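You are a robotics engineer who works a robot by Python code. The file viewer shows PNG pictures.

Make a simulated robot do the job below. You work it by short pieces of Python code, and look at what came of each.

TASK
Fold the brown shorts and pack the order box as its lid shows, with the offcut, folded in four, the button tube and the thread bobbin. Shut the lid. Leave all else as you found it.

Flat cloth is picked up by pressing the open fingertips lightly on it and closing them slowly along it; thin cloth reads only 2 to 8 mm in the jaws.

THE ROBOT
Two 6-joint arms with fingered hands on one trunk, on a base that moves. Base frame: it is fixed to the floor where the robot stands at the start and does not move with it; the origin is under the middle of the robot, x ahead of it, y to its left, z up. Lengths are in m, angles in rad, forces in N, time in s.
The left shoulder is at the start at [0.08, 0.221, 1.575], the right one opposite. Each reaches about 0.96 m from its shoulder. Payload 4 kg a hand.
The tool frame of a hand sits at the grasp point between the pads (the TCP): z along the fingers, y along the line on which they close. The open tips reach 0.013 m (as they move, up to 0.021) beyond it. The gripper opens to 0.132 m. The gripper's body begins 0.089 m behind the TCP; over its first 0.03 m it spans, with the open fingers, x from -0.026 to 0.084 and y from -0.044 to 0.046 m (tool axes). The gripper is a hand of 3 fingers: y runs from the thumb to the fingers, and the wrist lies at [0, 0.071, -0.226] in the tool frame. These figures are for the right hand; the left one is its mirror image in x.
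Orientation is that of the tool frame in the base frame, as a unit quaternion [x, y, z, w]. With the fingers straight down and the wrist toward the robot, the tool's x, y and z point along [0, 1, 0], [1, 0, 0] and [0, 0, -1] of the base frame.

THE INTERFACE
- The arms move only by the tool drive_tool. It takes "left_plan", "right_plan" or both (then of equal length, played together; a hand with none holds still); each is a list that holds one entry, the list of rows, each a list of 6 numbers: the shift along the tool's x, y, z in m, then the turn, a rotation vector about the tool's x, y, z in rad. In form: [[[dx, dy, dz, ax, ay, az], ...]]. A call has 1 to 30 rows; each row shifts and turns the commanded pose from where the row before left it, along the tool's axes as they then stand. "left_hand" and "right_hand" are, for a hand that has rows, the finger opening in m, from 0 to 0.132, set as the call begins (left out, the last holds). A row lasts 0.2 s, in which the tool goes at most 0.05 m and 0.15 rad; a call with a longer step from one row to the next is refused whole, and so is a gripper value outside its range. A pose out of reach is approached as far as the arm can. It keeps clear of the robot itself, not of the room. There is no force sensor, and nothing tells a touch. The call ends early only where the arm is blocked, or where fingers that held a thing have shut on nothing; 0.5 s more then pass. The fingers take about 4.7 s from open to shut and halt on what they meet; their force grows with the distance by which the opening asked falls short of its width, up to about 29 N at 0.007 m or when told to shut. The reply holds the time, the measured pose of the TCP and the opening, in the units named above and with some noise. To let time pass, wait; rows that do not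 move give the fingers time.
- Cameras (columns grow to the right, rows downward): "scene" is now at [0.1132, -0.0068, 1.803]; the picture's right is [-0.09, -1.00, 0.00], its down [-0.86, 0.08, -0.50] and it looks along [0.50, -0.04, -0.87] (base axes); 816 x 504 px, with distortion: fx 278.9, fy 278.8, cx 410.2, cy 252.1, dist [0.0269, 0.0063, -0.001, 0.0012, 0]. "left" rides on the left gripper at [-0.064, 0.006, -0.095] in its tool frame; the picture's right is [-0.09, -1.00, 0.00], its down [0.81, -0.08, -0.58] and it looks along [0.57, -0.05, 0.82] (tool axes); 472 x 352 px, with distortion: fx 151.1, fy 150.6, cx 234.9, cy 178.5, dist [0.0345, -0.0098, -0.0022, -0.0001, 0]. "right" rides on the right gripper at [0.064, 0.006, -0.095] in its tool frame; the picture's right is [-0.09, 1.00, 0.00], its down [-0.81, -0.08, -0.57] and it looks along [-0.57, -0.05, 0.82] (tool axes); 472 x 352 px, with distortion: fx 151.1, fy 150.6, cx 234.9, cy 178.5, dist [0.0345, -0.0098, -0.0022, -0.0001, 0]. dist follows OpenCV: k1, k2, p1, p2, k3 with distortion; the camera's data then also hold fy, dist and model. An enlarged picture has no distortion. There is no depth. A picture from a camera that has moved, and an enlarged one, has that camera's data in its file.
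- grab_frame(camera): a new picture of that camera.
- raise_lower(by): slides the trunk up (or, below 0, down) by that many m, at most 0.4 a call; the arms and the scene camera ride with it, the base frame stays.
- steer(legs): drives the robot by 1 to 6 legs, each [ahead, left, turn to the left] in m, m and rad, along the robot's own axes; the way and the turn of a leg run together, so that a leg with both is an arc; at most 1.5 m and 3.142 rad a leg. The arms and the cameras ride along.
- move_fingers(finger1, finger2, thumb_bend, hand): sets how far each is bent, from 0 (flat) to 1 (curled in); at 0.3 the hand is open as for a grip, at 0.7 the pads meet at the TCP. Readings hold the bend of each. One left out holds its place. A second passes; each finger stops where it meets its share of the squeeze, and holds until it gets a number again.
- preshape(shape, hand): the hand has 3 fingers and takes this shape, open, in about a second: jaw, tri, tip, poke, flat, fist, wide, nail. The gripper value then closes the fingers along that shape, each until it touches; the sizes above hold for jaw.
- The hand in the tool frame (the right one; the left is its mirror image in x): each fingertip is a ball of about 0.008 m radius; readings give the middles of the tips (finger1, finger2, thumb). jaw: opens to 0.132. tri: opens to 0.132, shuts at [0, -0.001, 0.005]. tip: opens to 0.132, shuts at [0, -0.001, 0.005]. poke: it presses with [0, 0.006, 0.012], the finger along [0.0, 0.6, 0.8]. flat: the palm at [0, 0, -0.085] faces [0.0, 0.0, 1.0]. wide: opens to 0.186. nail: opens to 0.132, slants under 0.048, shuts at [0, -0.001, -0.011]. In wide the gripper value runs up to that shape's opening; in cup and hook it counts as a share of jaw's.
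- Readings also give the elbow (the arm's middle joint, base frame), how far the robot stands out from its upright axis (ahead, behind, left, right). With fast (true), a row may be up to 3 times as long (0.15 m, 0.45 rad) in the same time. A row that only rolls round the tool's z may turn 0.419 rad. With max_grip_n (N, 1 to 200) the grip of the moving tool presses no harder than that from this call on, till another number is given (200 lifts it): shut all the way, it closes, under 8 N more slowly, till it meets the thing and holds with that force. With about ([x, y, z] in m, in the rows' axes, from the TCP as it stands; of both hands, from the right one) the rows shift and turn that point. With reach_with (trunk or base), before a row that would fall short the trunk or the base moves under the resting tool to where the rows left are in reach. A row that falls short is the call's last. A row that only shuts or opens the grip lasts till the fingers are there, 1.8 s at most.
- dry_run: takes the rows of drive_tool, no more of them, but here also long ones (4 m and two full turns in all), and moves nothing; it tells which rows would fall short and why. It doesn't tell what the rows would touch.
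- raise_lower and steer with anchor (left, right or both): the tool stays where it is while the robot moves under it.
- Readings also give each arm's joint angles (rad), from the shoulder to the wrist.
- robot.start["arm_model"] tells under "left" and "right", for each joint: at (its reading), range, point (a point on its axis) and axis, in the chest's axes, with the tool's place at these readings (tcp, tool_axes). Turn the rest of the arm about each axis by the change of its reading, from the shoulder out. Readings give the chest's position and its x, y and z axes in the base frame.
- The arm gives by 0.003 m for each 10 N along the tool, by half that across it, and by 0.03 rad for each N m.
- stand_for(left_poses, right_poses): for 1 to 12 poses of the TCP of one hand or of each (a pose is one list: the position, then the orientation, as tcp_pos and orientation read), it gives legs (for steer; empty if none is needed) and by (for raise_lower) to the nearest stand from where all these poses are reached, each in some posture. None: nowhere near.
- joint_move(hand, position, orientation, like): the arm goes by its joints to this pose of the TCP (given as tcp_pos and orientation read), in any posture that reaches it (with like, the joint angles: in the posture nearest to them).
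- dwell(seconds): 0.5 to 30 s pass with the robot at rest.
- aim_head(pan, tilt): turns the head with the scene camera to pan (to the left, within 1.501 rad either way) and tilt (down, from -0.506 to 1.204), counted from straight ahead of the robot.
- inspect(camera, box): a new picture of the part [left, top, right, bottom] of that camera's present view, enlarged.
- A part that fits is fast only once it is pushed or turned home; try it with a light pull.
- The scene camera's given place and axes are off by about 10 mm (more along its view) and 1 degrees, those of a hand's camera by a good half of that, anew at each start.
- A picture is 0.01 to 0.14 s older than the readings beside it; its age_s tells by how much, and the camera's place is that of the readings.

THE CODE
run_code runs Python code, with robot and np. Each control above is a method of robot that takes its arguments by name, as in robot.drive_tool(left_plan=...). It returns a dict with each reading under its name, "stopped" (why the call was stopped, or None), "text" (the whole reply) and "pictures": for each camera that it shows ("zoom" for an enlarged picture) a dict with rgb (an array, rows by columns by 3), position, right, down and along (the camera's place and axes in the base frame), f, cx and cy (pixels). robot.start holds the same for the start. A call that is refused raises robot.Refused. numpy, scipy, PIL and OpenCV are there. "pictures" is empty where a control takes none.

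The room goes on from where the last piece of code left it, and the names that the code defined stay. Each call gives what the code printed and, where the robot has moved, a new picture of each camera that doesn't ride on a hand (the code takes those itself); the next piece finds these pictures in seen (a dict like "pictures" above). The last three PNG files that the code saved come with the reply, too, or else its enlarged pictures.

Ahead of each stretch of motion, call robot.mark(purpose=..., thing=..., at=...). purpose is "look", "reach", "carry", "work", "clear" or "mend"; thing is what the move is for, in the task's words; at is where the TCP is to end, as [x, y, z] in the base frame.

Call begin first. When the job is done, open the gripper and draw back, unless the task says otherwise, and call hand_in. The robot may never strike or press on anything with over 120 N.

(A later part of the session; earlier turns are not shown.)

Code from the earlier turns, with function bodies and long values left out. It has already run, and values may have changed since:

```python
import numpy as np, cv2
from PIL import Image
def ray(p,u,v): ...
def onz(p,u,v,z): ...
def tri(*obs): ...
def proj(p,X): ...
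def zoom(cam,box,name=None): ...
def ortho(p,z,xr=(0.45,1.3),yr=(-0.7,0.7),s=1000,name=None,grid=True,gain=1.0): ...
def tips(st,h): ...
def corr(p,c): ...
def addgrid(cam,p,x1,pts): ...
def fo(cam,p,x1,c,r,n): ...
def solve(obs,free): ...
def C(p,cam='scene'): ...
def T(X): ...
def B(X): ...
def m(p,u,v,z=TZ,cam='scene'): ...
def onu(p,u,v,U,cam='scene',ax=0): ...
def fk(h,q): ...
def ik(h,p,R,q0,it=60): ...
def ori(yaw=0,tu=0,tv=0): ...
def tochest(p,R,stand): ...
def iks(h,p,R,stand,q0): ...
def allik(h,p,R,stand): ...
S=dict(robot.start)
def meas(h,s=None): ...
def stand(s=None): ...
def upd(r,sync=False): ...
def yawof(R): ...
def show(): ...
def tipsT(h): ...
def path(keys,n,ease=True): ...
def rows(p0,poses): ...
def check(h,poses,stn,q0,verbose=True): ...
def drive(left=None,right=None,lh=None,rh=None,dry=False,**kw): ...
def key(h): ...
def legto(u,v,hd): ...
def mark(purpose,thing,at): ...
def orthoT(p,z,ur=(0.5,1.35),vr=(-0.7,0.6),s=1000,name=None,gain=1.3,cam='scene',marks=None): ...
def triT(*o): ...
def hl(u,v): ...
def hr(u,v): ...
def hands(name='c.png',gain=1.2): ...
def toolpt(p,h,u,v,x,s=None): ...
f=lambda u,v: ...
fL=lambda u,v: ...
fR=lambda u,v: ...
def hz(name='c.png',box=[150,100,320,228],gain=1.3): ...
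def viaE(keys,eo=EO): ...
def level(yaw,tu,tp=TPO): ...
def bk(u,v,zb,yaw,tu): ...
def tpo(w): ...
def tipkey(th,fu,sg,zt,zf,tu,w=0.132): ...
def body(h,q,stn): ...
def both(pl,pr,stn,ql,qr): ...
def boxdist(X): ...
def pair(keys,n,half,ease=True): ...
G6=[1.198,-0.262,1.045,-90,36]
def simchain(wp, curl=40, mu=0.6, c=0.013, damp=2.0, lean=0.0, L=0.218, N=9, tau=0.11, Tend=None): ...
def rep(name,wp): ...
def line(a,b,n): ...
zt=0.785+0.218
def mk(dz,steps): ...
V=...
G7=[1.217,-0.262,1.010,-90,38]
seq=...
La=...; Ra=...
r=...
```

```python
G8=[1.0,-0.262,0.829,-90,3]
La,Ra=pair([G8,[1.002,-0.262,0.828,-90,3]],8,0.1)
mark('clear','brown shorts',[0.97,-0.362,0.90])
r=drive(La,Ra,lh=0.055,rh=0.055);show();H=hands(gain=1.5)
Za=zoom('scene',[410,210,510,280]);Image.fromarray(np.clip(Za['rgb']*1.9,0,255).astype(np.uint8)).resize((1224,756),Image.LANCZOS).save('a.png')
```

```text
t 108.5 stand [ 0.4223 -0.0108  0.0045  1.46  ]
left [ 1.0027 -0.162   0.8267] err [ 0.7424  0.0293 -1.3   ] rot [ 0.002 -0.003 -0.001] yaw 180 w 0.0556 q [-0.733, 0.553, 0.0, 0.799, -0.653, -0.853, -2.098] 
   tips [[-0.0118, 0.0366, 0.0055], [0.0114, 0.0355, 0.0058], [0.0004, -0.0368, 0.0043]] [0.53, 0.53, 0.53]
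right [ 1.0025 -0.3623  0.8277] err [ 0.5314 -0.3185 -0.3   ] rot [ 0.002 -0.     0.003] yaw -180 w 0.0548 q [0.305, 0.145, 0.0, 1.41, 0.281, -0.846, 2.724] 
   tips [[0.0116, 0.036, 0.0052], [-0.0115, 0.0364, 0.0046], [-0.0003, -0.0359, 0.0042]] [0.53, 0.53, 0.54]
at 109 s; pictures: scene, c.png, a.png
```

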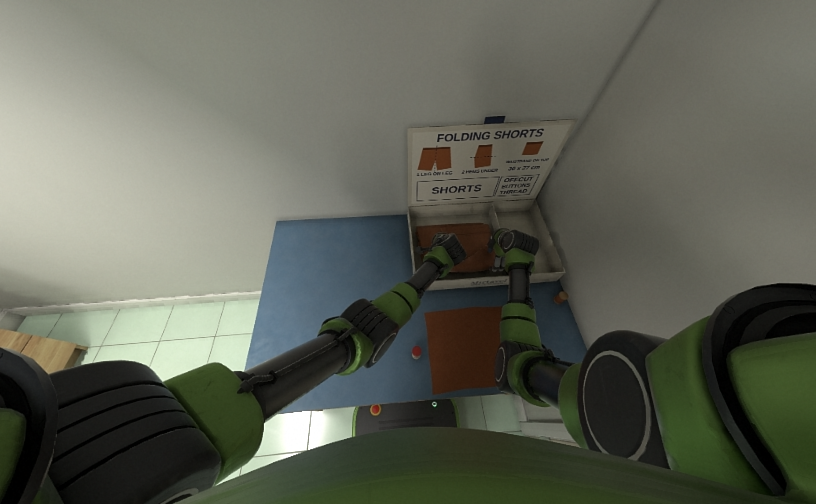

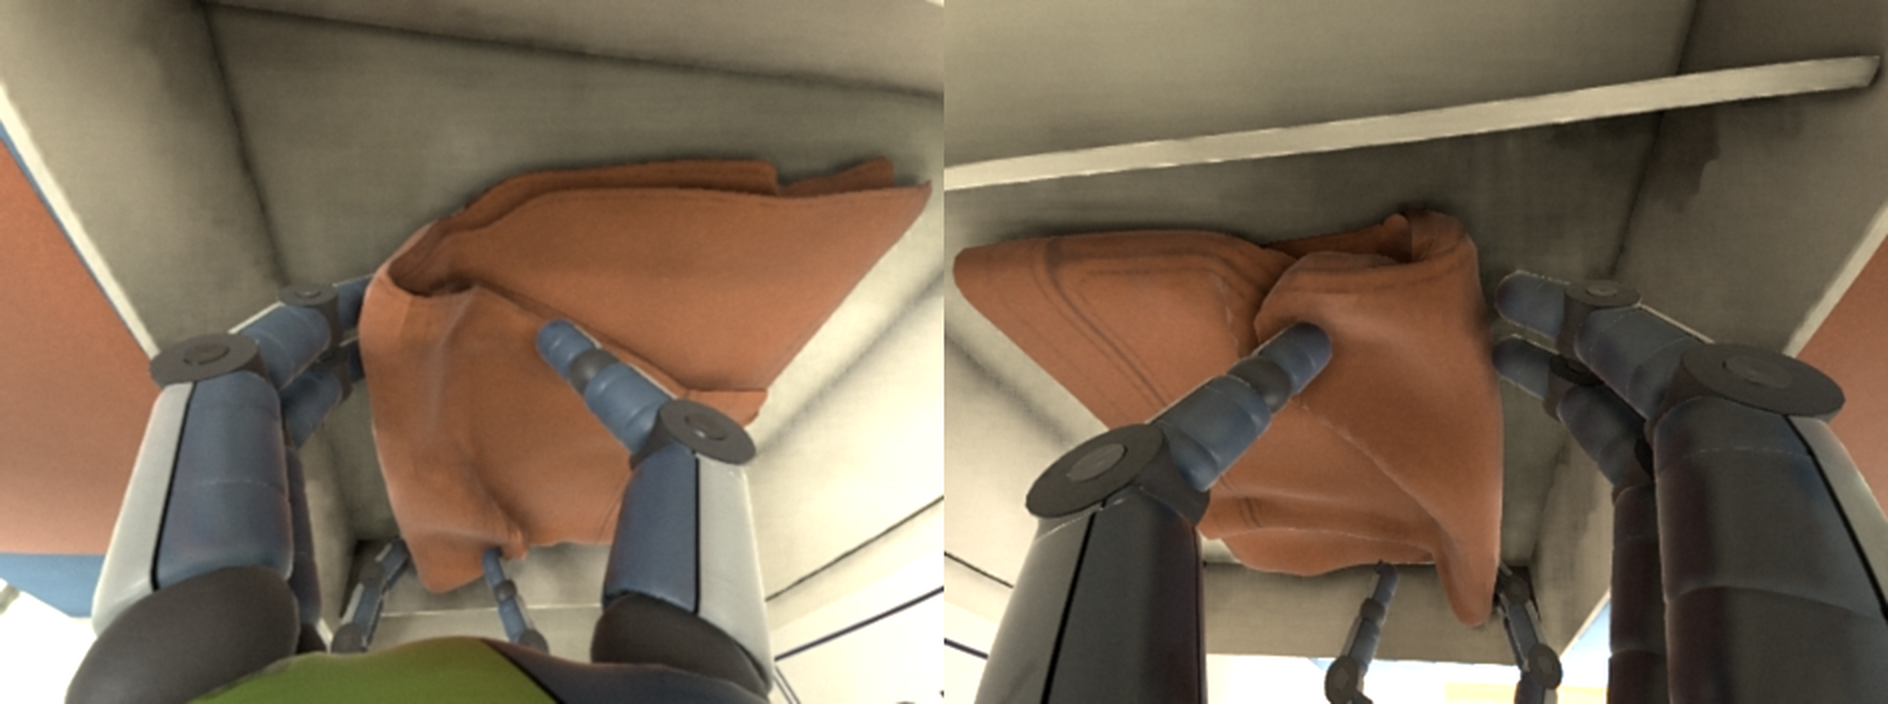

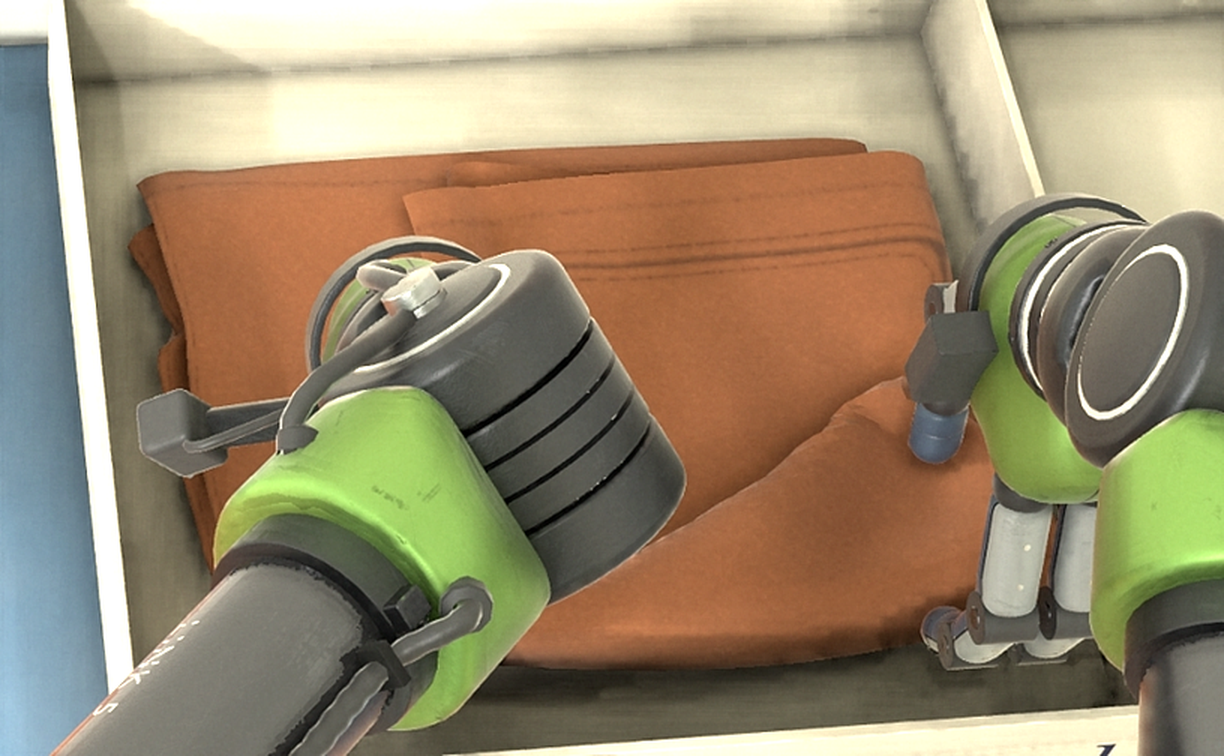

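```python
La,Ra=pair([[1.002,-0.262,0.828,-90,3],[0.988,-0.262,0.828,-90,2],[0.982,-0.262,0.845,-90,0],[0.972,-0.262,0.872,-90,0],[0.945,-0.262,0.90,-90,0]],12,0.1)
both(La,Ra,stand(),S['left_joint angles'],S['right_joint angles'])
print(min(boxdist(np.c_[p+tpo(.055)@R.T,[.008]*3]) for p,R in La))
r=drive(La,Ra,dry=True)
if 'every row is in reach' in r['text']:
    r=drive(La,Ra);show();H=hands(gain=1.5)
    Za=zoom('scene',[410,210,510,280]);Image.fromarray(np.clip(Za['rgb']*1.9,0,255).astype(np.uint8)).resize((1224,756),Image.LANCZOS).save('a.png')
```

```text
left maxerr 0.0001 bad [] margin [1.07 1.55 0.75 2.22 0.82 0.73] maxstep 0.06 qend [-0.79  0.4   0.    1.27 -0.51 -1.18 -2.27] elbow [0.63 0.08 1.13] minz 1.13 wrist [ 0.87 -0.16  1.13]
right maxerr 0.0002 bad [] margin [1.52 1.18 0.8  2.58 0.87 0.23] maxstep 0.05 qend [ 0.35  0.03  0.    1.76  0.24 -1.14  2.77] elbow [ 0.55 -0.25  1.09] minz 1.09 wrist [ 0.87 -0.36  1.13]
  arm-arm 0.088@9 box 0.012@2 wall 0.160
0.01111611304550313
every row is in reach
left fingertips at the last pose, as now bent (base frame): [[0.919, -0.076, 0.894], [0.921, -0.1, 0.894], [0.993, -0.082, 0.895]]
right fingertips at the last pose, as now bent (base frame): [[0.937, -0.299, 0.894], [0.935, -0.275, 0.894], [1.008, -0.281, 0.895]]
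t 111.6 stand [ 0.4223 -0.0108  0.0045  1.46  ]
left [ 0.9455 -0.1619  0.8993] err [ 0.4574  0.0931 -0.7   ] rot [ 0.004 -0.002 -0.001] yaw 180 w 0.0556 q [-0.791, 0.391, 0.0, 1.285, -0.517, -1.19, -2.279] 
   tips [[-0.0118, 0.0366, 0.0055], [0.0114, 0.0355, 0.0058], [0.0004, -0.0368, 0.0043]] [0.53, 0.53, 0.53]
right [ 0.9457 -0.3626  0.8996] err [ 0.7204 -0.5945 -0.4   ] rot [ 0.003 -0.003  0.005] yaw -180 w 0.0552 q [0.342, 0.026, 0.0, 1.772, 0.244, -1.136, 2.772] 
   tips [[0.0116, 0.036, 0.0052], [-0.0115, 0.0364, 0.0046], [-0.0003, -0.0359, 0.0042]] [0.53, 0.53, 0.54]
at 112 s; pictures: scene, c.png, a.png
```

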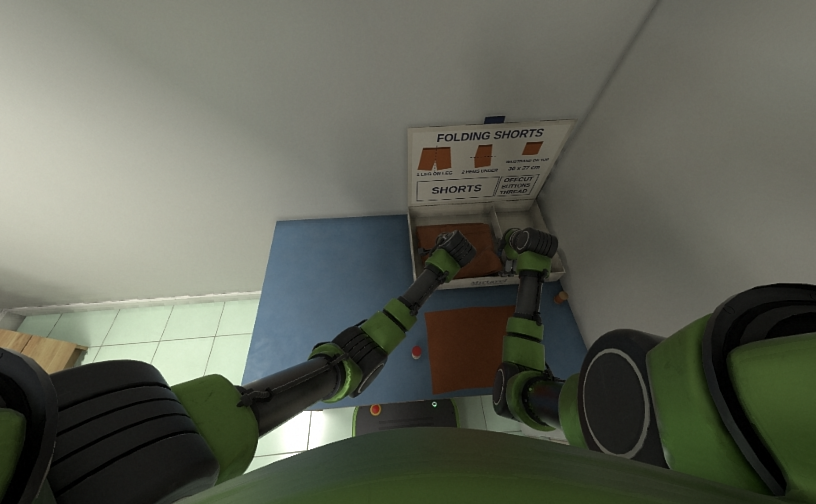

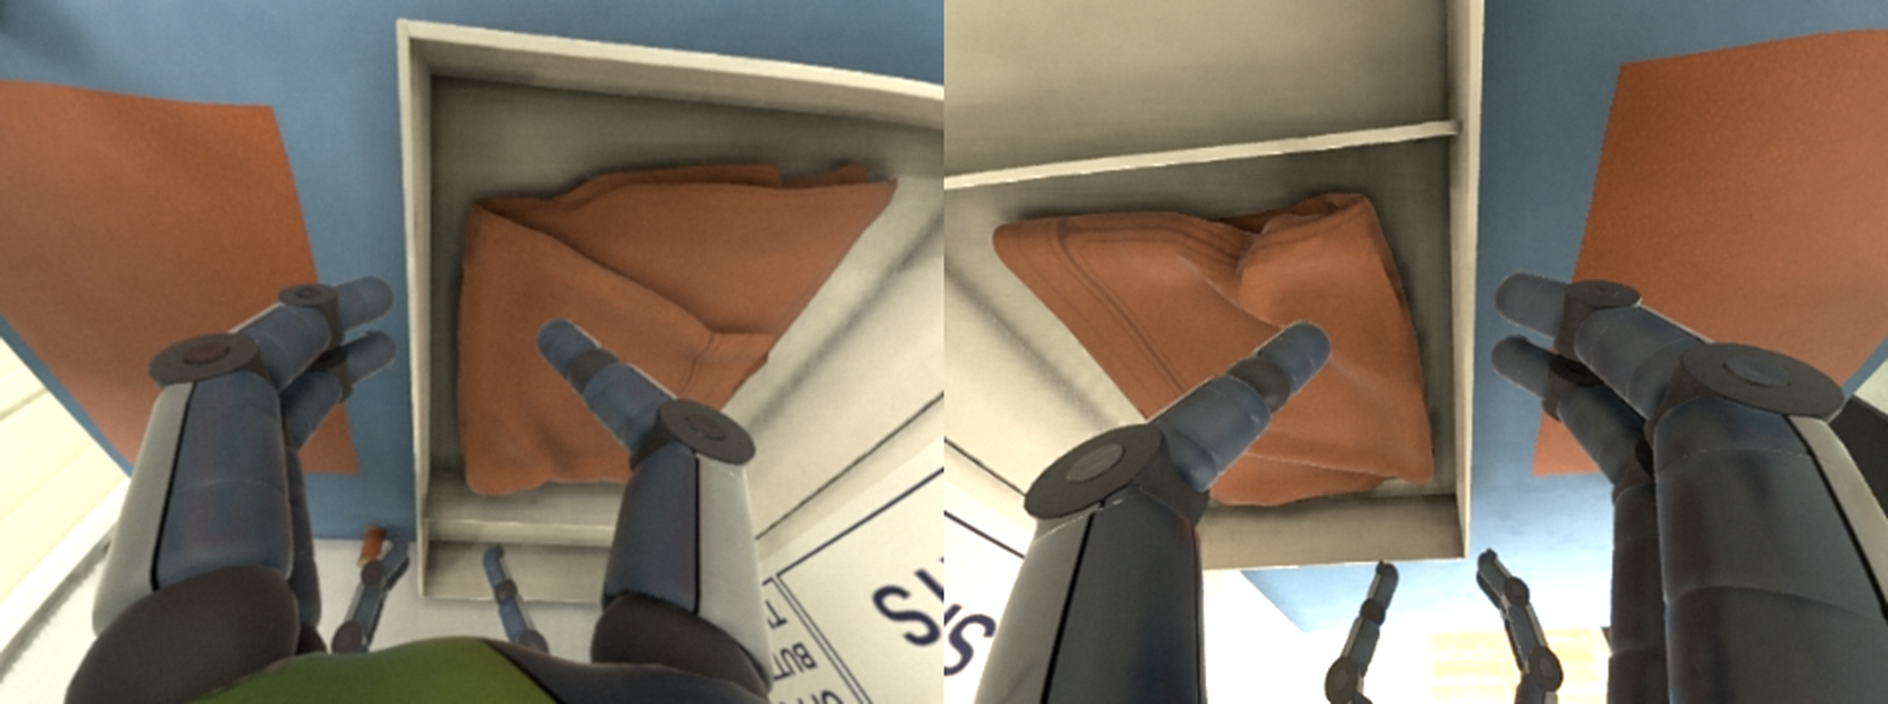

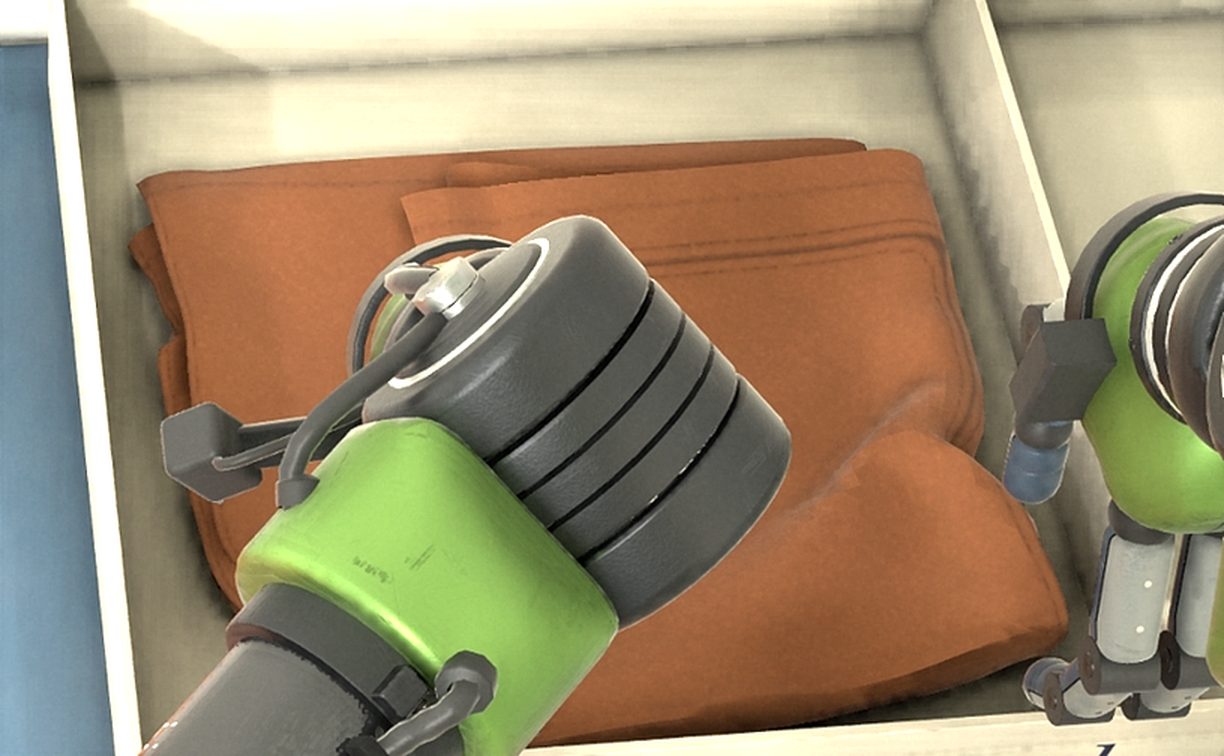

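```python
f15=lambda u,v:(u/1.5-.17,v/1.5-.17)
print('near right corner',triT((Za,'scene',*f15(1064,615)),(H['right'],'right',*fR(1366,198))))
print('waist right',triT((Za,'scene',*f15(915,153)),(H['right'],'right',*fR(995,235))))
print('hem left',triT((Za,'scene',*f15(137,184)),(H['left'],'left',*fL(896,180))))
print('waist left',triT((Za,'scene',*f15(401,198)),(H['left'],'left',*fL(781,335))))
Zr=zoom('right',[90,80,260,210]);Zl=zoom('left',[215,180,330,270])
Image.fromarray(np.clip(np.hstack([Zl['rgb'],Zr['rgb']])*1.6,0,255).astype(np.uint8)).resize((1888,704),Image.LANCZOS).save('c.png')
ims=[np.hstack([orthoT(p,z,ur=(0.9,1.26),vr=(-0.43,-0.06),s=1400,cam=c,gain=1.7) for p,c in[(H['left'],'left'),(H['right'],'right'),(Za,'scene')]]) for z in(0.805,0.825)]
Image.fromarray(np.vstack(ims)).save('a.png')
```

```text
near right corner (array([ 0.9664, -0.3925,  0.8226]), array([3.8, 3.8]))
waist right (array([ 1.1765, -0.39  ,  0.8019]), array([1.6, 1.6]))
hem left (array([ 1.1924, -0.0993,  0.7907]), array([1.4, 1.4]))
waist left (array([ 1.1557, -0.1896,  0.8241]), array([0.9, 0.9]))
at 112 s; pictures: c.png, a.png
```

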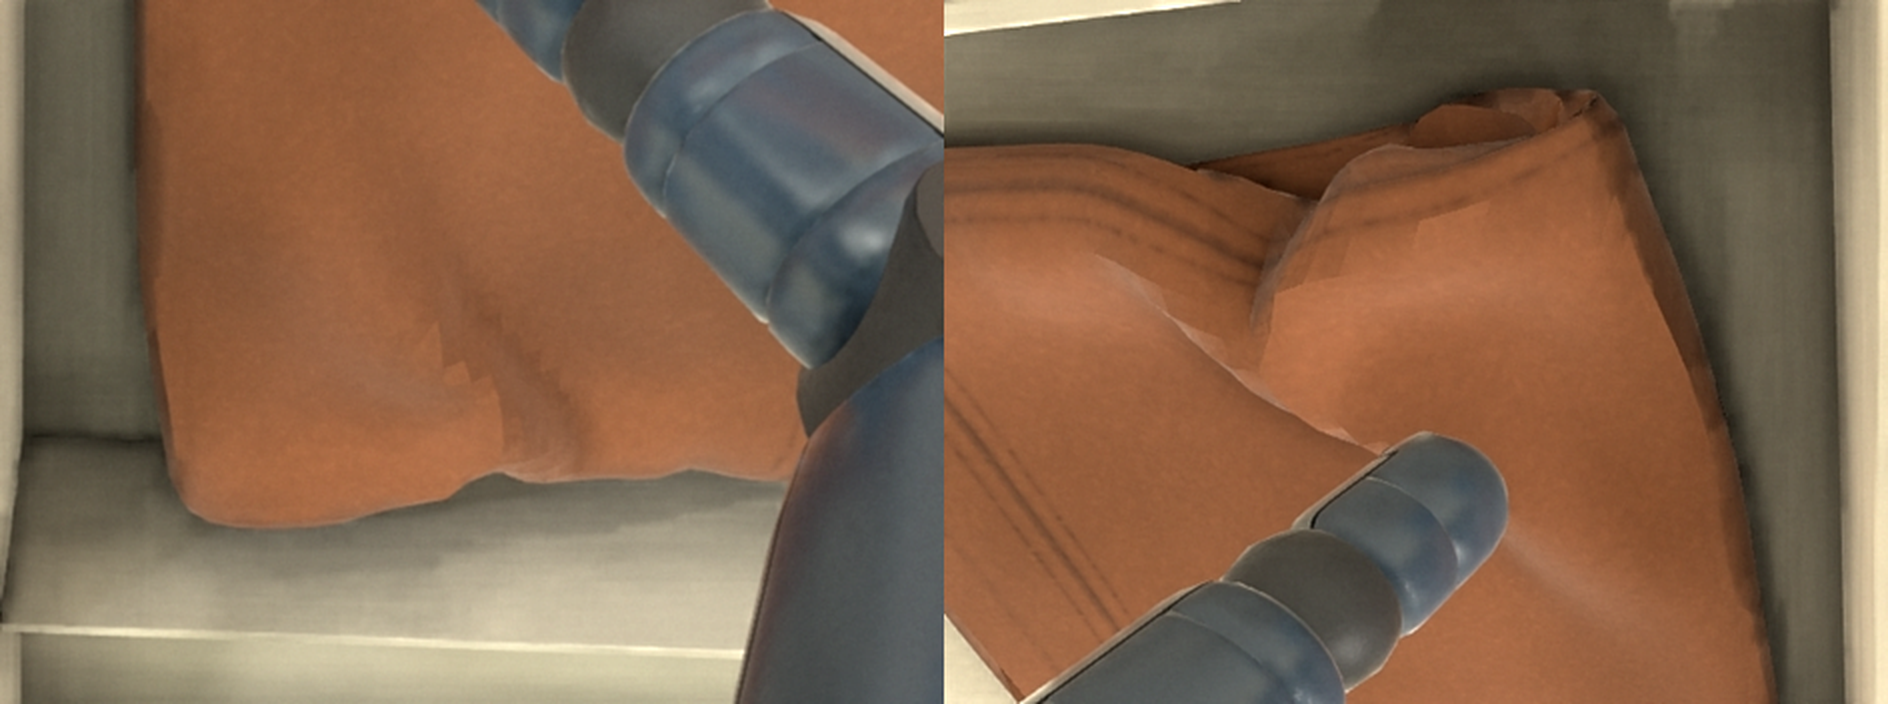

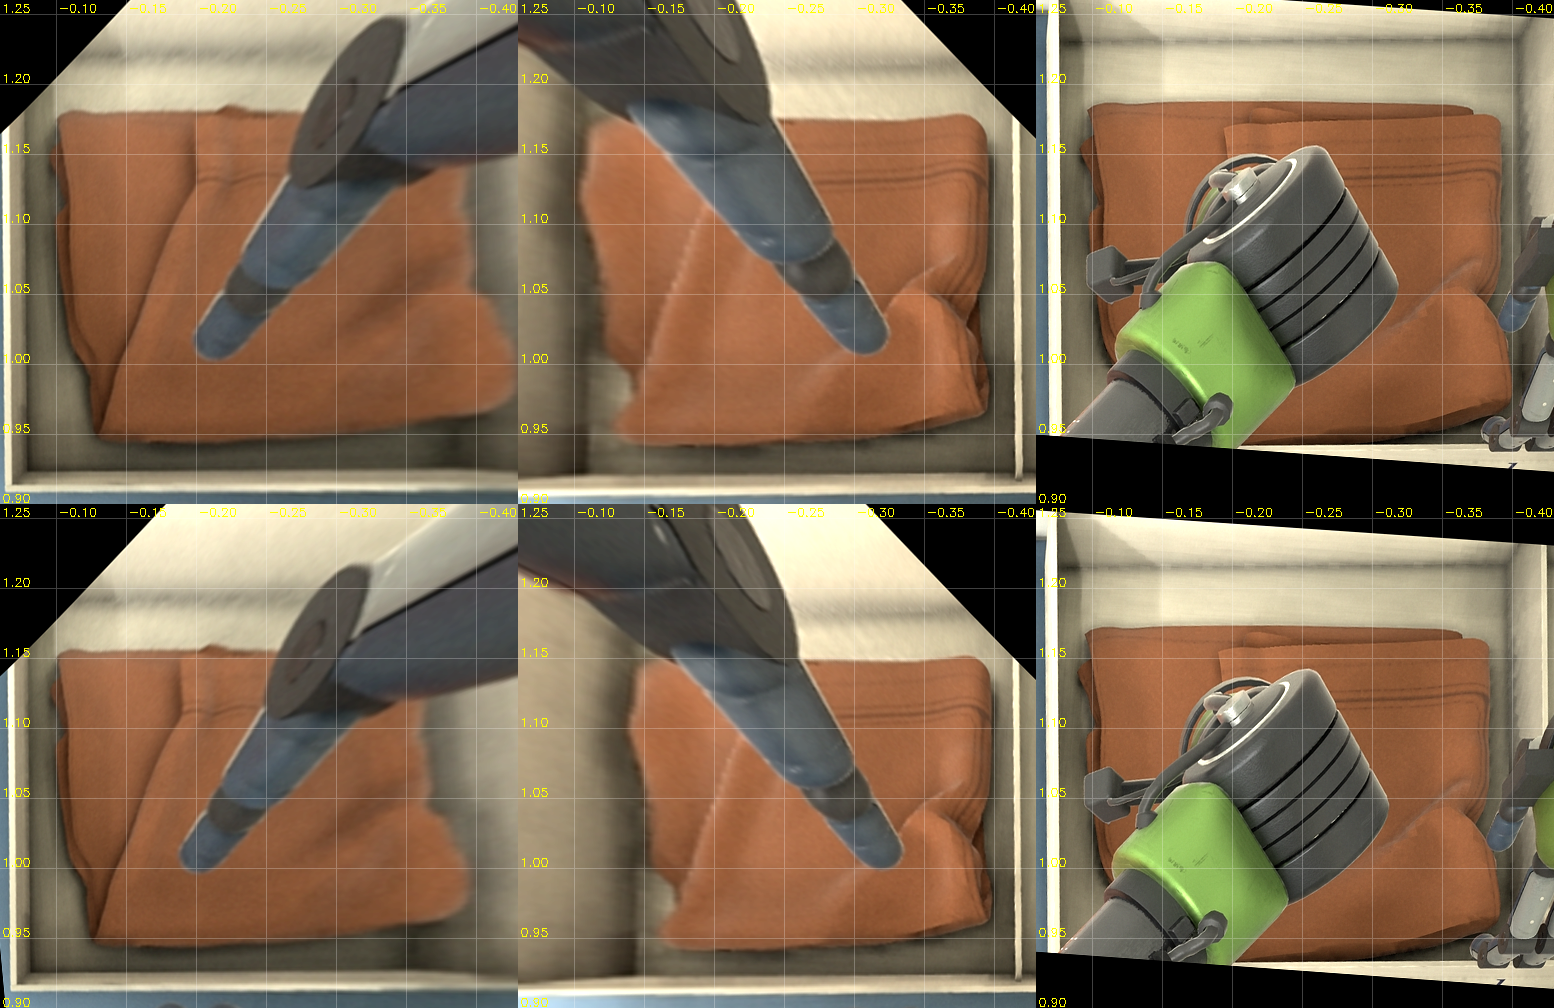

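```python
So=zoom('scene',[405,295,555,400]);orthoT(So,0.781,ur=(0.55,0.92),vr=(-0.62,0.0),s=1800,name='a.png',gain=1.5)
def two(keys,n,vl,vr,yl=-180,yr=-180,ease=True):
    """keys [u,z,tilt]"""
    return path([[k[0],vl,k[1],yl,k[2],0] for k in keys],n,ease),path([[k[0],vr,k[1],yr,k[2],0] for k in keys],n,ease)
VL,VR=-0.155,-0.375
for stn in[stand(),(0.40,-0.11,0,1.46),(0.36,-0.11,0,1.46)]:
    print(stn)
    ql,qr=S['left_joint angles'],S['right_joint angles']
    du=stn[0]-stand()[0];dv=stn[1]-stand()[1]
    pl=path([[0.945+du,-0.162+dv,0.9,-180,0,0],[0.78,VL,0.885,-180,0,0],[0.711,VL,0.795,-180,0,0]],12);pr=path([[0.945+du,-0.362+dv,0.9,-180,0,0],[0.78,VR,0.885,-180,0,0],[0.711,VR,0.795,-180,0,0]],12)
    ql,qr=both(pl,pr,stn,ql,qr)
    pl,pr=two([[0.711,0.795,0],[0.69,0.87,-12],[0.64,0.92,-25],[0.72,0.885,-38],[0.80,0.822,-50]],20,VL,VR)
    ql,qr=both(pl,pr,stn,ql,qr)
    for p,R in[([0.75,-0.265,0.795],ori(-90)),([1.21,-0.5,0.96],ori(-180,35)),([1.05,-0.5,0.825],ori(-180,30)),([0.847,-0.571,0.81],ori(-180)),([0.955,-0.5,0.815],ori(-90))]:
        print('  ',p,[q.round(2) for q in allik('right',p,R,stn) if q[5]<0])
```

```text
(np.float64(0.4223211961263987), np.float64(-0.010816991373202191), 0.00449999999999999, 1.46)
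left maxerr 0.0000 bad [] margin [0.65 1.19 0.93 2.19 0.61 0.74] maxstep 0.08 qend [-1.22  0.04  0.    1.45 -0.67 -1.28 -1.79] elbow [0.52 0.16 1.09] minz 1.09 wrist [ 0.64 -0.16  1.02]
right maxerr 0.0000 bad [] margin [1.04 0.68 0.48 2.27 0.84 0.25] maxstep 0.08 qend [ 0.83 -0.47  0.    1.89  0.59 -0.99  2.09] elbow [ 0.41 -0.13  1.11] minz 1.08 wrist [ 0.64 -0.37  1.02]
  arm-arm 0.055@11 box 0.052@11 wall 0.147
left maxerr 0.0001 bad [] margin [0.66 1.19 0.5  2.22 0.25 0.54] maxstep 0.2 qend [-0.72  0.65  0.    0.53  0.12 -1.32 -2.47] elbow [0.7  0.04 1.19] minz 1.09 wrist [ 0.93 -0.15  1.02]
right maxerr 0.0000 bad [] margin [1.05 0.68 0.31 2.31 0.29 0.19] maxstep 0.11 qend [ 0.33  0.19  0.    1.25 -0.06 -1.61  2.81] elbow [ 0.61 -0.27  1.1 ] minz 1.08 wrist [ 0.93 -0.37  1.02]
  arm-arm 0.057@0 box 0.007@19 wall 0.147
   [0.75, -0.265, 0.795] [array([ 0.41, -0.3 ,  0.  ,  1.77,  0.64, -1.75,  1.19])]
   [1.21, -0.5, 0.96] [array([ 0.48,  0.61,  0.  ,  0.86,  1.2 , -0.5 ,  1.85])]
   [1.05, -0.5, 0.825] [array([ 0.63,  0.27,  0.  ,  1.04,  1.33, -0.61,  1.62])]
   [0.847, -0.571, 0.81] [array([ 0.91,  0.15,  0.  ,  1.35,  0.59, -1.11,  2.08])]
   [0.955, -0.5, 0.815] [array([ 0.65,  0.61,  0.  ,  0.66,  0.54, -1.72,  0.88])]
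(0.4, -0.11, 0, 1.46)
left maxerr 0.0000 bad [] margin [0.83 0.97 0.72 2.22 0.7  0.69] maxstep 0.12 qend [-1.04 -0.18  0.    1.67 -0.64 -1.18 -1.95] elbow [0.47 0.14 1.08] minz 1.08 wrist [ 0.64 -0.16  1.02]
right maxerr 0.0000 bad [] margin [1.55 0.59 0.45 2.6  0.87 0.08] maxstep 0.08 qend [ 0.28 -0.56  0.    1.94  0.27 -0.72  2.73] elbow [ 0.32 -0.29  1.12] minz 1.08 wrist [ 0.64 -0.37  1.02]
  arm-arm 0.091@0 box 0.052@11 wall 0.074
left maxerr 0.0000 bad [] margin [0.84 0.97 0.55 2.26 0.27 0.39] maxstep 0.13 qend [-0.54  0.44  0.    0.89  0.09 -1.48 -2.62] elbow [0.65 0.01 1.14] minz 1.08 wrist [ 0.93 -0.15  1.02]
right maxerr 0.0130 bad [14, 15, 16, 17, 18, 19] margin [1.6  0.6  0.26 2.63 0.29 0.  ] maxstep 0.12 qend [ 0.1   0.2   0.    1.24 -0.02 -1.62  3.  ] elbow [ 0.59 -0.34  1.1 ] minz 1.08 wrist [ 0.93 -0.37  1.02]
  arm-arm 0.108@0 box 0.007@19 wall 0.146
   [0.75, -0.265, 0.795] [array([ 0.02, -0.29,  0.  ,  1.76,  0.7 , -1.51,  1.5 ])]
   [1.21, -0.5, 0.96] [array([ 0.3 ,  0.54,  0.  ,  0.97,  0.94, -0.37,  2.15])]
   [1.05, -0.5, 0.825] [array([ 0.41,  0.17,  0.  ,  1.17,  1.21, -0.41,  1.81])]
   [0.847, -0.571, 0.81] [array([ 0.69, -0.  ,  0.  ,  1.53,  0.5 , -1.02,  2.3 ])]
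   [0.955, -0.5, 0.815] [array([ 0.47,  0.46,  0.  ,  0.92,  0.61, -1.71,  1.08])]
(0.36, -0.11, 0, 1.46)
left maxerr 0.0000 bad [] margin [0.93 1.03 0.79 2.25 0.75 0.65] maxstep 0.1 qend [-0.94 -0.12  0.    1.61 -0.61 -1.12 -2.04] elbow [0.44 0.12 1.08] minz 1.08 wrist [ 0.64 -0.15  1.02]
right maxerr 0.0000 bad [] margin [1.55 0.69 0.52 2.64 0.87 0.05] maxstep 0.06 qend [ 0.22 -0.46  0.    1.88  0.21 -0.75  2.82] elbow [ 0.32 -0.3   1.11] minz 1.08 wrist [ 0.64 -0.37  1.02]
  arm-arm 0.091@0 box 0.052@11 wall 0.074
left maxerr 0.0002 bad [] margin [0.94 1.03 0.58 2.29 0.28 0.34] maxstep 0.19 qend [-0.5   0.6   0.    0.61  0.09 -1.37 -2.66] elbow [ 0.66 -0.01  1.17] minz 1.08 wrist [ 0.93 -0.15  1.02]
right maxerr 0.0158 bad [12, 13, 14, 15, 16, 17, 18, 19] margin [1.65 0.7  0.33 2.68 0.3  0.  ] maxstep 0.13 qend [ 0.09  0.32  0.    1.06 -0.02 -1.57  3.  ] elbow [ 0.6  -0.35  1.12] minz 1.08 wrist [ 0.93 -0.37  1.02]
  arm-arm 0.108@0 box 0.007@19 wall 0.145
   [0.75, -0.265, 0.795] [array([ 0.02, -0.19,  0.  ,  1.67,  0.7 , -1.52,  1.51])]
   [1.21, -0.5, 0.96] [array([ 0.28,  0.71,  0.  ,  0.67,  1.26, -0.29,  1.82])]
   [1.05, -0.5, 0.825] [array([ 0.37,  0.29,  0.  ,  1.  ,  1.3 , -0.36,  1.72])]
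   [0.847, -0.571, 0.81] [array([ 0.63,  0.09,  0.  ,  1.43,  0.47, -0.98,  2.36])]
   [0.955, -0.5, 0.815] [array([ 0.44,  0.63,  0.  ,  0.63,  0.62, -1.6 ,  1.04])]
at 112 s; pictures: a.png
```

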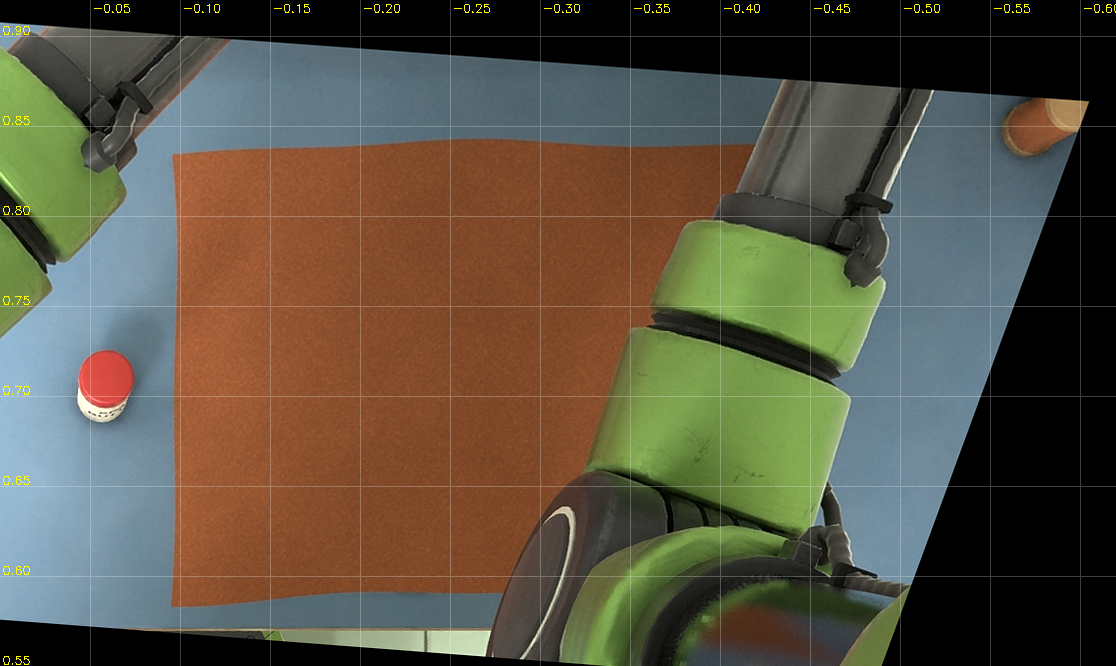

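```python
kl=key('left');kr=key('right');kl[3]=-180;kr[3]=-180
pl=path([kl,[0.83,-0.158,0.895,-180,-3,0],[0.73,VL,0.855,-180,-2,0],[0.712,VL,0.797,-180,0,0]],14);pr=path([kr,[0.83,-0.37,0.895,-180,-3,0],[0.73,VR,0.855,-180,-2,0],[0.714,VR,0.797,-180,0,0]],14)
both(pl,pr,stand(),S['left_joint angles'],S['right_joint angles'])
r=drive(pl,pr,dry=True)
```

```text
left maxerr 0.0002 bad [] margin [0.65 1.18 0.93 2.19 0.6  0.73] maxstep 0.07 qend [-1.22  0.04  0.    1.45 -0.67 -1.28 -1.8 ] elbow [0.52 0.16 1.09] minz 1.09 wrist [ 0.64 -0.15  1.02]
right maxerr 0.0002 bad [] margin [1.05 0.68 0.49 2.28 0.79 0.24] maxstep 0.1 qend [ 0.82 -0.47  0.    1.89  0.59 -0.99  2.11] elbow [ 0.41 -0.13  1.11] minz 1.08 wrist [ 0.64 -0.37  1.02]
  arm-arm 0.056@13 box 0.054@13 wall 0.147
right hand would fall short: row 9, 10, 11, 12, 13, 14 (row 9: the arm would meet the robot's body; short by 0.019 m and 0.0 rad; the last pose is in reach with the trunk moved by 0.1 m; with reach_with the robot looks for a place from which the rows are in reach)
left fingertips at the last pose, as now bent (base frame): [[0.686, -0.088, 0.791], [0.688, -0.112, 0.791], [0.76, -0.094, 0.792]]
right fingertips at the last pose, as now bent (base frame): [[0.708, -0.331, 0.791], [0.706, -0.307, 0.791], [0.779, -0.313, 0.792]]
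at 112 s; pictures: scene
```

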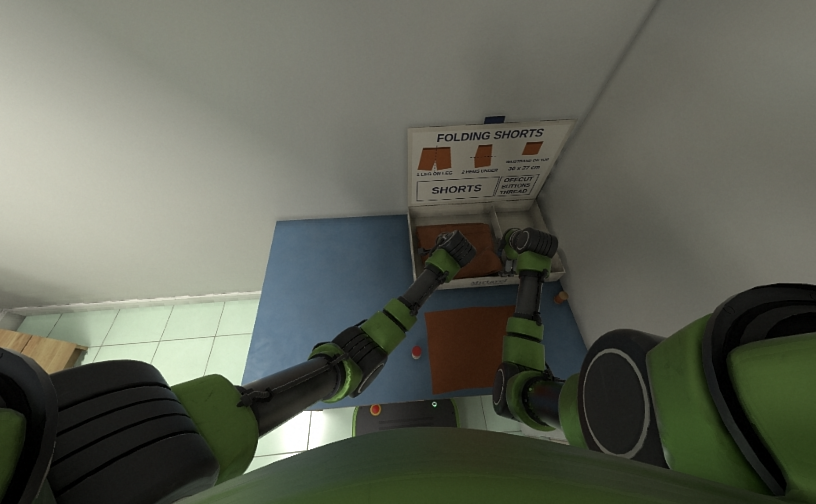

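```python
def elb(h,poses,stn,q):
    out=[]
    for p,R in poses:
        q,e=iks(h,p,R,stn,q);out.append(fk(h,q)[2][2])
    return np.array(out),q
print(elb('right',pr,stand(),S['right_joint angles'])[0][6:10])
for stn in[(0.37,-0.07,0,1.46),(0.36,-0.085,0,1.46),(0.38,-0.09,0,1.46)]:
    print(stn)
    du=stn[0]-stand()[0];dv=stn[1]-stand()[1]
    pl=path([[0.945+du,-0.162+dv,0.9,-180,0,0],[0.78,VL,0.885,-180,0,0],[0.712,VL,0.795,-180,0,0]],12);pr=path([[0.945+du,-0.362+dv,0.9,-180,0,0],[0.78,VR,0.885,-179,0,0],[0.714,VR,0.795,-178,0,0]],12)
    a,b=two([[0.712,0.795,0],[0.69,0.87,-14],[0.63,0.915,-28],[0.71,0.88,-38],[0.785,0.822,-48]],20,VL,VR,-180,-177)
    both(pl+a,pr+b,stn,S['left_joint angles'],S['right_joint angles'])
    E,_=elb('right',pr+b,stn,S['right_joint angles']);print('R elbow',E[np.argmax(E[:,1])])
    E,_=elb('left',pl+a,stn,S['left_joint angles']);print('L elbow',E[np.argmin(E[:,0])])
    for p,R in[([0.73,-0.265,0.795],ori(-90)),([1.22,-0.5,0.95],ori(-180,30)),([1.05,-0.5,0.825],ori(-180,30)),([0.847,-0.571,0.81],ori(-180)),([1.005,-0.5,0.82],ori(-90,10)),([1.26,-0.33,1.2],ori(-90,70))]:
        print('  ',p,[q.round(2) for q in allik('right',p,R,stn) if q[5]<0])
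```

```text
[[-0.0027 -0.1653 -0.3642]
 [-0.0151 -0.1454 -0.3577]
 [-0.0192 -0.1342 -0.3541]
 [-0.0201 -0.1288 -0.3525]]
(0.37, -0.07, 0, 1.46)
left maxerr 0.0001 bad [] margin [0.85 1.11 0.67 2.23 0.27 0.44] maxstep 0.14 qend [-0.6   0.56  0.    0.71  0.08 -1.39 -2.57] elbow [0.64 0.02 1.16] minz 1.08 wrist [ 0.91 -0.15  1.03]
right maxerr 0.0000 bad [] margin [1.44 0.71 0.36 2.47 0.3  0.09] maxstep 0.11 qend [ 0.19  0.24  0.    1.2   0.01 -1.59  2.91] elbow [ 0.58 -0.31  1.11] minz 1.08 wrist [ 0.91 -0.38  1.03]
  arm-arm 0.091@0 box 0.022@31 wall 0.108
R elbow [-0.0379 -0.1688 -0.3554]
L elbow [ 0.0868  0.2033 -0.3759]
   [0.73, -0.265, 0.795] [array([ 0.16, -0.25,  0.  ,  1.73,  0.69, -1.61,  1.39])]
   [1.22, -0.5, 0.95] [array([ 0.34,  0.94,  0.  ,  0.26,  1.59, -0.32,  1.43])]
   [1.05, -0.5, 0.825] [array([ 0.46,  0.32,  0.  ,  0.96,  1.35, -0.44,  1.64])]
   [0.847, -0.571, 0.81] [array([ 0.72,  0.13,  0.  ,  1.37,  0.52, -1.01,  2.26])]
   [1.005, -0.5, 0.82] [array([ 0.5 ,  0.78,  0.  ,  0.35,  0.68, -1.42,  0.8 ])]
   [1.26, -0.33, 1.2] [array([ 0.18,  0.7 ,  0.  ,  1.21,  1.04, -1.08,  0.8 ])]
(0.36, -0.085, 0, 1.46)
left maxerr 0.0001 bad [] margin [0.89 1.09 0.67 2.24 0.27 0.4 ] maxstep 0.14 qend [-0.56  0.56  0.    0.71  0.08 -1.39 -2.6 ] elbow [0.64 0.01 1.16] minz 1.08 wrist [ 0.91 -0.15  1.03]
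right maxerr 0.0000 bad [] margin [1.52 0.72 0.37 2.53 0.3  0.06] maxstep 0.12 qend [ 0.16  0.26  0.    1.17  0.01 -1.58  2.95] elbow [ 0.58 -0.33  1.11] minz 1.08 wrist [ 0.91 -0.38  1.03]
  arm-arm 0.091@0 box 0.022@31 wall 0.095
R elbow [-0.0388 -0.1797 -0.3565]
L elbow [ 0.0835  0.2098 -0.3763]
   [0.73, -0.265, 0.795] [array([ 0.1 , -0.23,  0.  ,  1.72,  0.69, -1.57,  1.44])]
   [1.22, -0.5, 0.95] []
   [1.05, -0.5, 0.825] [array([ 0.42,  0.33,  0.  ,  0.95,  1.35, -0.4 ,  1.65])]
   [0.847, -0.571, 0.81] [array([ 0.67,  0.13,  0.  ,  1.38,  0.5 , -0.99,  2.3 ])]
   [1.005, -0.5, 0.82] [array([ 0.47,  0.83,  0.  ,  0.25,  0.7 , -1.36,  0.79])]
   [1.26, -0.33, 1.2] [array([ 0.16,  0.72,  0.  ,  1.17,  1.04, -1.05,  0.79])]
(0.38, -0.09, 0, 1.46)
left maxerr 0.0000 bad [] margin [0.85 1.05 0.64 2.23 0.26 0.42] maxstep 0.12 qend [-0.57  0.47  0.    0.86  0.08 -1.45 -2.58] elbow [0.63 0.02 1.14] minz 1.08 wrist [ 0.91 -0.15  1.03]
right maxerr 0.0000 bad [] margin [1.51 0.67 0.33 2.51 0.3  0.05] maxstep 0.11 qend [ 0.15  0.2   0.    1.26  0.01 -1.6   2.95] elbow [ 0.57 -0.33  1.1 ] minz 1.08 wrist [ 0.91 -0.38  1.03]
  arm-arm 0.091@0 box 0.022@31 wall 0.091
R elbow [-0.0559 -0.1719 -0.3496]
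L elbow [ 0.0751  0.2224 -0.3765]
   [0.73, -0.265, 0.795] [array([ 0.09, -0.29,  0.  ,  1.76,  0.69, -1.56,  1.44])]
   [1.22, -0.5, 0.95] [array([ 0.31,  0.76,  0.  ,  0.6 ,  1.08, -0.33,  1.98])]
   [1.05, -0.5, 0.825] [array([ 0.43,  0.26,  0.  ,  1.05,  1.28, -0.42,  1.72])]
   [0.847, -0.571, 0.81] [array([ 0.69,  0.08,  0.  ,  1.44,  0.5 , -1.01,  2.29])]
   [1.005, -0.5, 0.82] [array([ 0.48,  0.63,  0.  ,  0.64,  0.68, -1.51,  0.9 ])]
   [1.26, -0.33, 1.2] [array([ 0.15,  0.66,  0.  ,  1.28,  1.01, -1.07,  0.84])]
at 112 s; pictures: none, as the robot has not moved
```

```python
VL,VR=-0.16,-0.372
mark('reach','offcut',[0.714,VR,0.797])
r=upd(robot.steer(legs=[legto(0.39,-0.11,0)]),True);show()
So=zoom('scene',[370,280,540,400]);orthoT(So,0.781,ur=(0.55,0.92),vr=(-0.62,0.0),s=1800,name='a.png',gain=1.5)
kl=key('left');kr=key('right');kl[3]=(kl[3]%360)-360;kr[3]=(kr[3]%360)-360
pl=path([kl,[0.82,-0.205,0.895,-180,-3,0],[0.73,VL-.004,0.855,-180,-2,0],[0.712,VL,0.797,-180,0,0]],14);pr=path([kr,[0.82,-0.415,0.895,-179,-3,0],[0.73,VR-.004,0.855,-178,-2,0],[0.714,VR,0.797,-178,0,0]],14)
both(pl,pr,stand(),S['left_joint angles'],S['right_joint angles'])
r=drive(pl,pr,dry=True)
if 'every row is in reach' in r['text']:
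    r=drive(pl,pr,lh=0.045,rh=0.045);show();H=hands()
```

```text
t 113.7 stand [ 0.3954 -0.1113 -0.0075  1.46  ]
left [ 0.9122 -0.2609  0.8993] err [0. 0. 0.] rot [0. 0. 0.] yaw 180 w 0.0556 q [-0.789, 0.391, 0.0, 1.285, -0.517, -1.19, -2.279] 
   tips [[-0.0118, 0.0366, 0.0055], [0.0114, 0.0355, 0.0058], [0.0004, -0.0368, 0.0043]] [0.53, 0.53, 0.53]
right [ 0.9115 -0.4616  0.9001] err [0. 0. 0.] rot [0. 0. 0.] yaw 180 w 0.0552 q [0.34, 0.026, 0.0, 1.772, 0.244, -1.136, 2.772] 
   tips [[0.0116, 0.036, 0.0052], [-0.0115, 0.0364, 0.0046], [-0.0003, -0.0359, 0.0042]] [0.53, 0.53, 0.54]
left maxerr 0.0002 bad [] margin [0.84 0.98 0.75 2.23 0.66 0.7 ] maxstep 0.08 qend [-1.03 -0.17  0.    1.67 -0.63 -1.18 -1.96] elbow [0.47 0.13 1.08] minz 1.08 wrist [ 0.64 -0.16  1.02]
right maxerr 0.0002 bad [] margin [1.54 0.61 0.46 2.6  0.82 0.18] maxstep 0.09 qend [ 0.24 -0.54  0.    1.93  0.27 -0.74  2.72] elbow [ 0.32 -0.29  1.12] minz 1.08 wrist [ 0.64 -0.37  1.02]
  arm-arm 0.091@0 box 0.054@13 wall 0.067
right hand would fall short: row 10, 11, 12, 13, 14 (row 10: the arm would meet the robot's body; short by 0.004 m and 0.0 rad; the last pose is in reach with the trunk moved by 0.05 m; with reach_with the robot looks for a place from which the rows are in reach)
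left fingertips at the last pose, as now bent (base frame): [[0.686, -0.094, 0.791], [0.688, -0.118, 0.791], [0.76, -0.1, 0.792]]
right fingertips at the last pose, as now bent (base frame): [[0.708, -0.33, 0.791], [0.705, -0.306, 0.791], [0.778, -0.31, 0.792]]
at 114 s; pictures: scene, a.png
```

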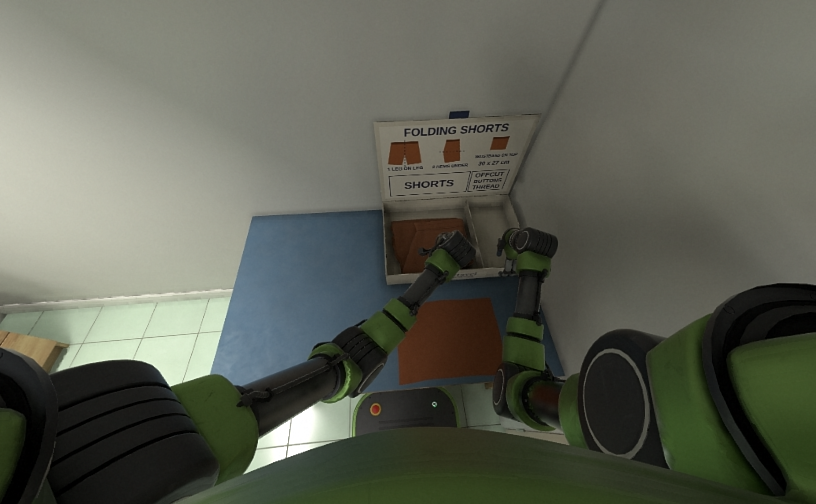

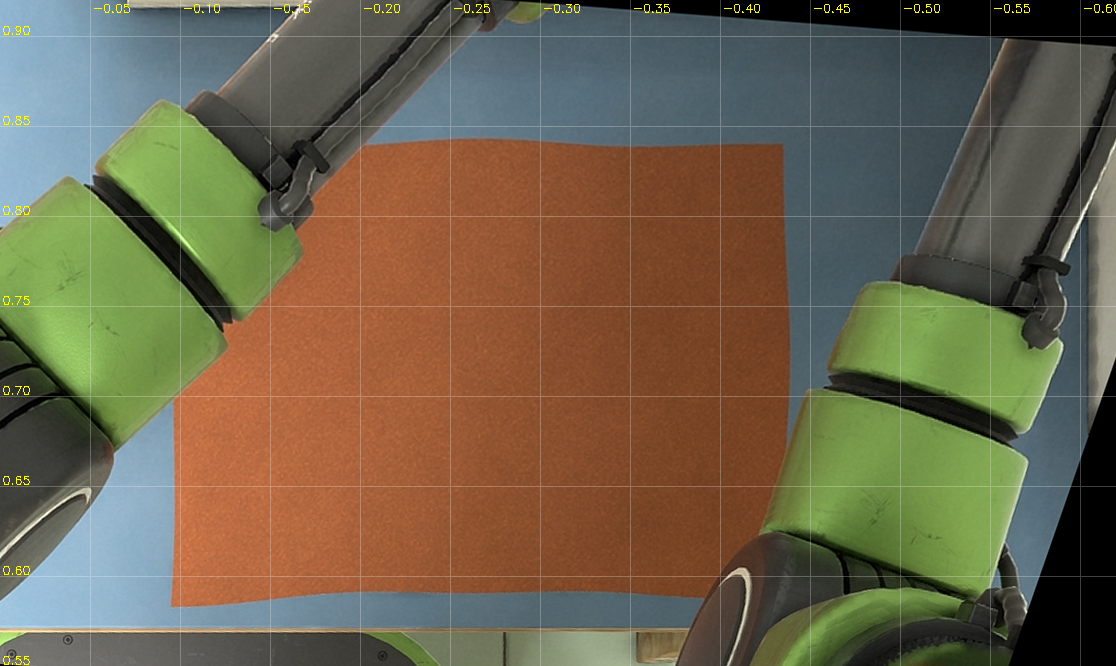

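```python
for VL,VR,yr in[(-0.175,-0.355,-172),(-0.18,-0.345,-170),(-0.185,-0.335,-168)]:
    pl=path([kl,[0.82,-0.215,0.895,-180,-3,0],[0.73,VL-.004,0.855,-180,-2,0],[0.712,VL,0.793,-180,0,0]],14);pr=path([kr,[0.82,-0.40,0.895,-175,-3,0],[0.73,VR-.004,0.855,yr,-2,0],[0.714,VR,0.793,yr,0,0]],14)
    a,b=two([[0.713,0.793,0],[0.70,0.87,-16],[0.64,0.91,-30],[0.71,0.88,-38],[0.785,0.822,-48]],16,VL,VR,-180,yr)
    both(pl+a,pr+b,stand(),S['left_joint angles'],S['right_joint angles'])
    r=drive(pl+a,pr+b,dry=True)
```

```text
left maxerr 0.0002 bad [] margin [0.82 1.02 0.66 2.22 0.26 0.44] maxstep 0.15 qend [-0.58  0.41  0.    0.95  0.08 -1.48 -2.56] elbow [0.63 0.01 1.13] minz 1.08 wrist [ 0.91 -0.17  1.03]
right maxerr 0.0000 bad [] margin [1.55 0.61 0.35 2.55 0.3  0.04] maxstep 0.13 qend [ 0.07  0.15  0.    1.32  0.08 -1.62  2.96] elbow [ 0.57 -0.34  1.1 ] minz 1.08 wrist [ 0.91 -0.36  1.03]
  arm-arm 0.078@14 box 0.022@29 wall 0.069
every row is in reach
left fingertips at the last pose, as now bent (base frame): [[0.768, -0.102, 0.845], [0.77, -0.126, 0.845], [0.819, -0.11, 0.791]]
right fingertips at the last pose, as now bent (base frame): [[0.787, -0.31, 0.843], [0.783, -0.287, 0.846], [0.832, -0.285, 0.792]]
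left maxerr 0.0002 bad [] margin [0.81 1.03 0.67 2.22 0.26 0.45] maxstep 0.15 qend [-0.59  0.42  0.    0.93  0.08 -1.47 -2.56] elbow [0.64 0.   1.13] minz 1.08 wrist [ 0.91 -0.18  1.03]
right maxerr 0.0000 bad [] margin [1.54 0.61 0.35 2.56 0.3  0.05] maxstep 0.13 qend [ 0.05  0.15  0.    1.32  0.1  -1.63  2.96] elbow [ 0.57 -0.34  1.1 ] minz 1.08 wrist [ 0.91 -0.36  1.02]
  arm-arm 0.065@9 box 0.022@29 wall 0.069
every row is in reach
left fingertips at the last pose, as now bent (base frame): [[0.768, -0.107, 0.845], [0.77, -0.131, 0.845], [0.819, -0.115, 0.791]]
right fingertips at the last pose, as now bent (base frame): [[0.786, -0.301, 0.843], [0.782, -0.278, 0.846], [0.831, -0.273, 0.792]]
left maxerr 0.0002 bad [] margin [0.8  1.04 0.68 2.22 0.26 0.45] maxstep 0.15 qend [-0.6   0.43  0.    0.92  0.08 -1.47 -2.55] elbow [0.64 0.   1.14] minz 1.08 wrist [ 0.91 -0.18  1.03]
right maxerr 0.0002 bad [] margin [1.54 0.61 0.35 2.57 0.3  0.05] maxstep 0.13 qend [ 0.03  0.15  0.    1.32  0.13 -1.63  2.95] elbow [ 0.57 -0.34  1.1 ] minz 1.08 wrist [ 0.91 -0.35  1.02]
  arm-arm 0.053@9 box 0.022@29 wall 0.068
every row is in reach
left fingertips at the last pose, as now bent (base frame): [[0.769, -0.112, 0.845], [0.771, -0.136, 0.845], [0.819, -0.12, 0.791]]
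right fingertips at the last pose, as now bent (base frame): [[0.786, -0.293, 0.842], [0.781, -0.269, 0.846], [0.83, -0.262, 0.793]]
at 114 s; pictures: scene
```

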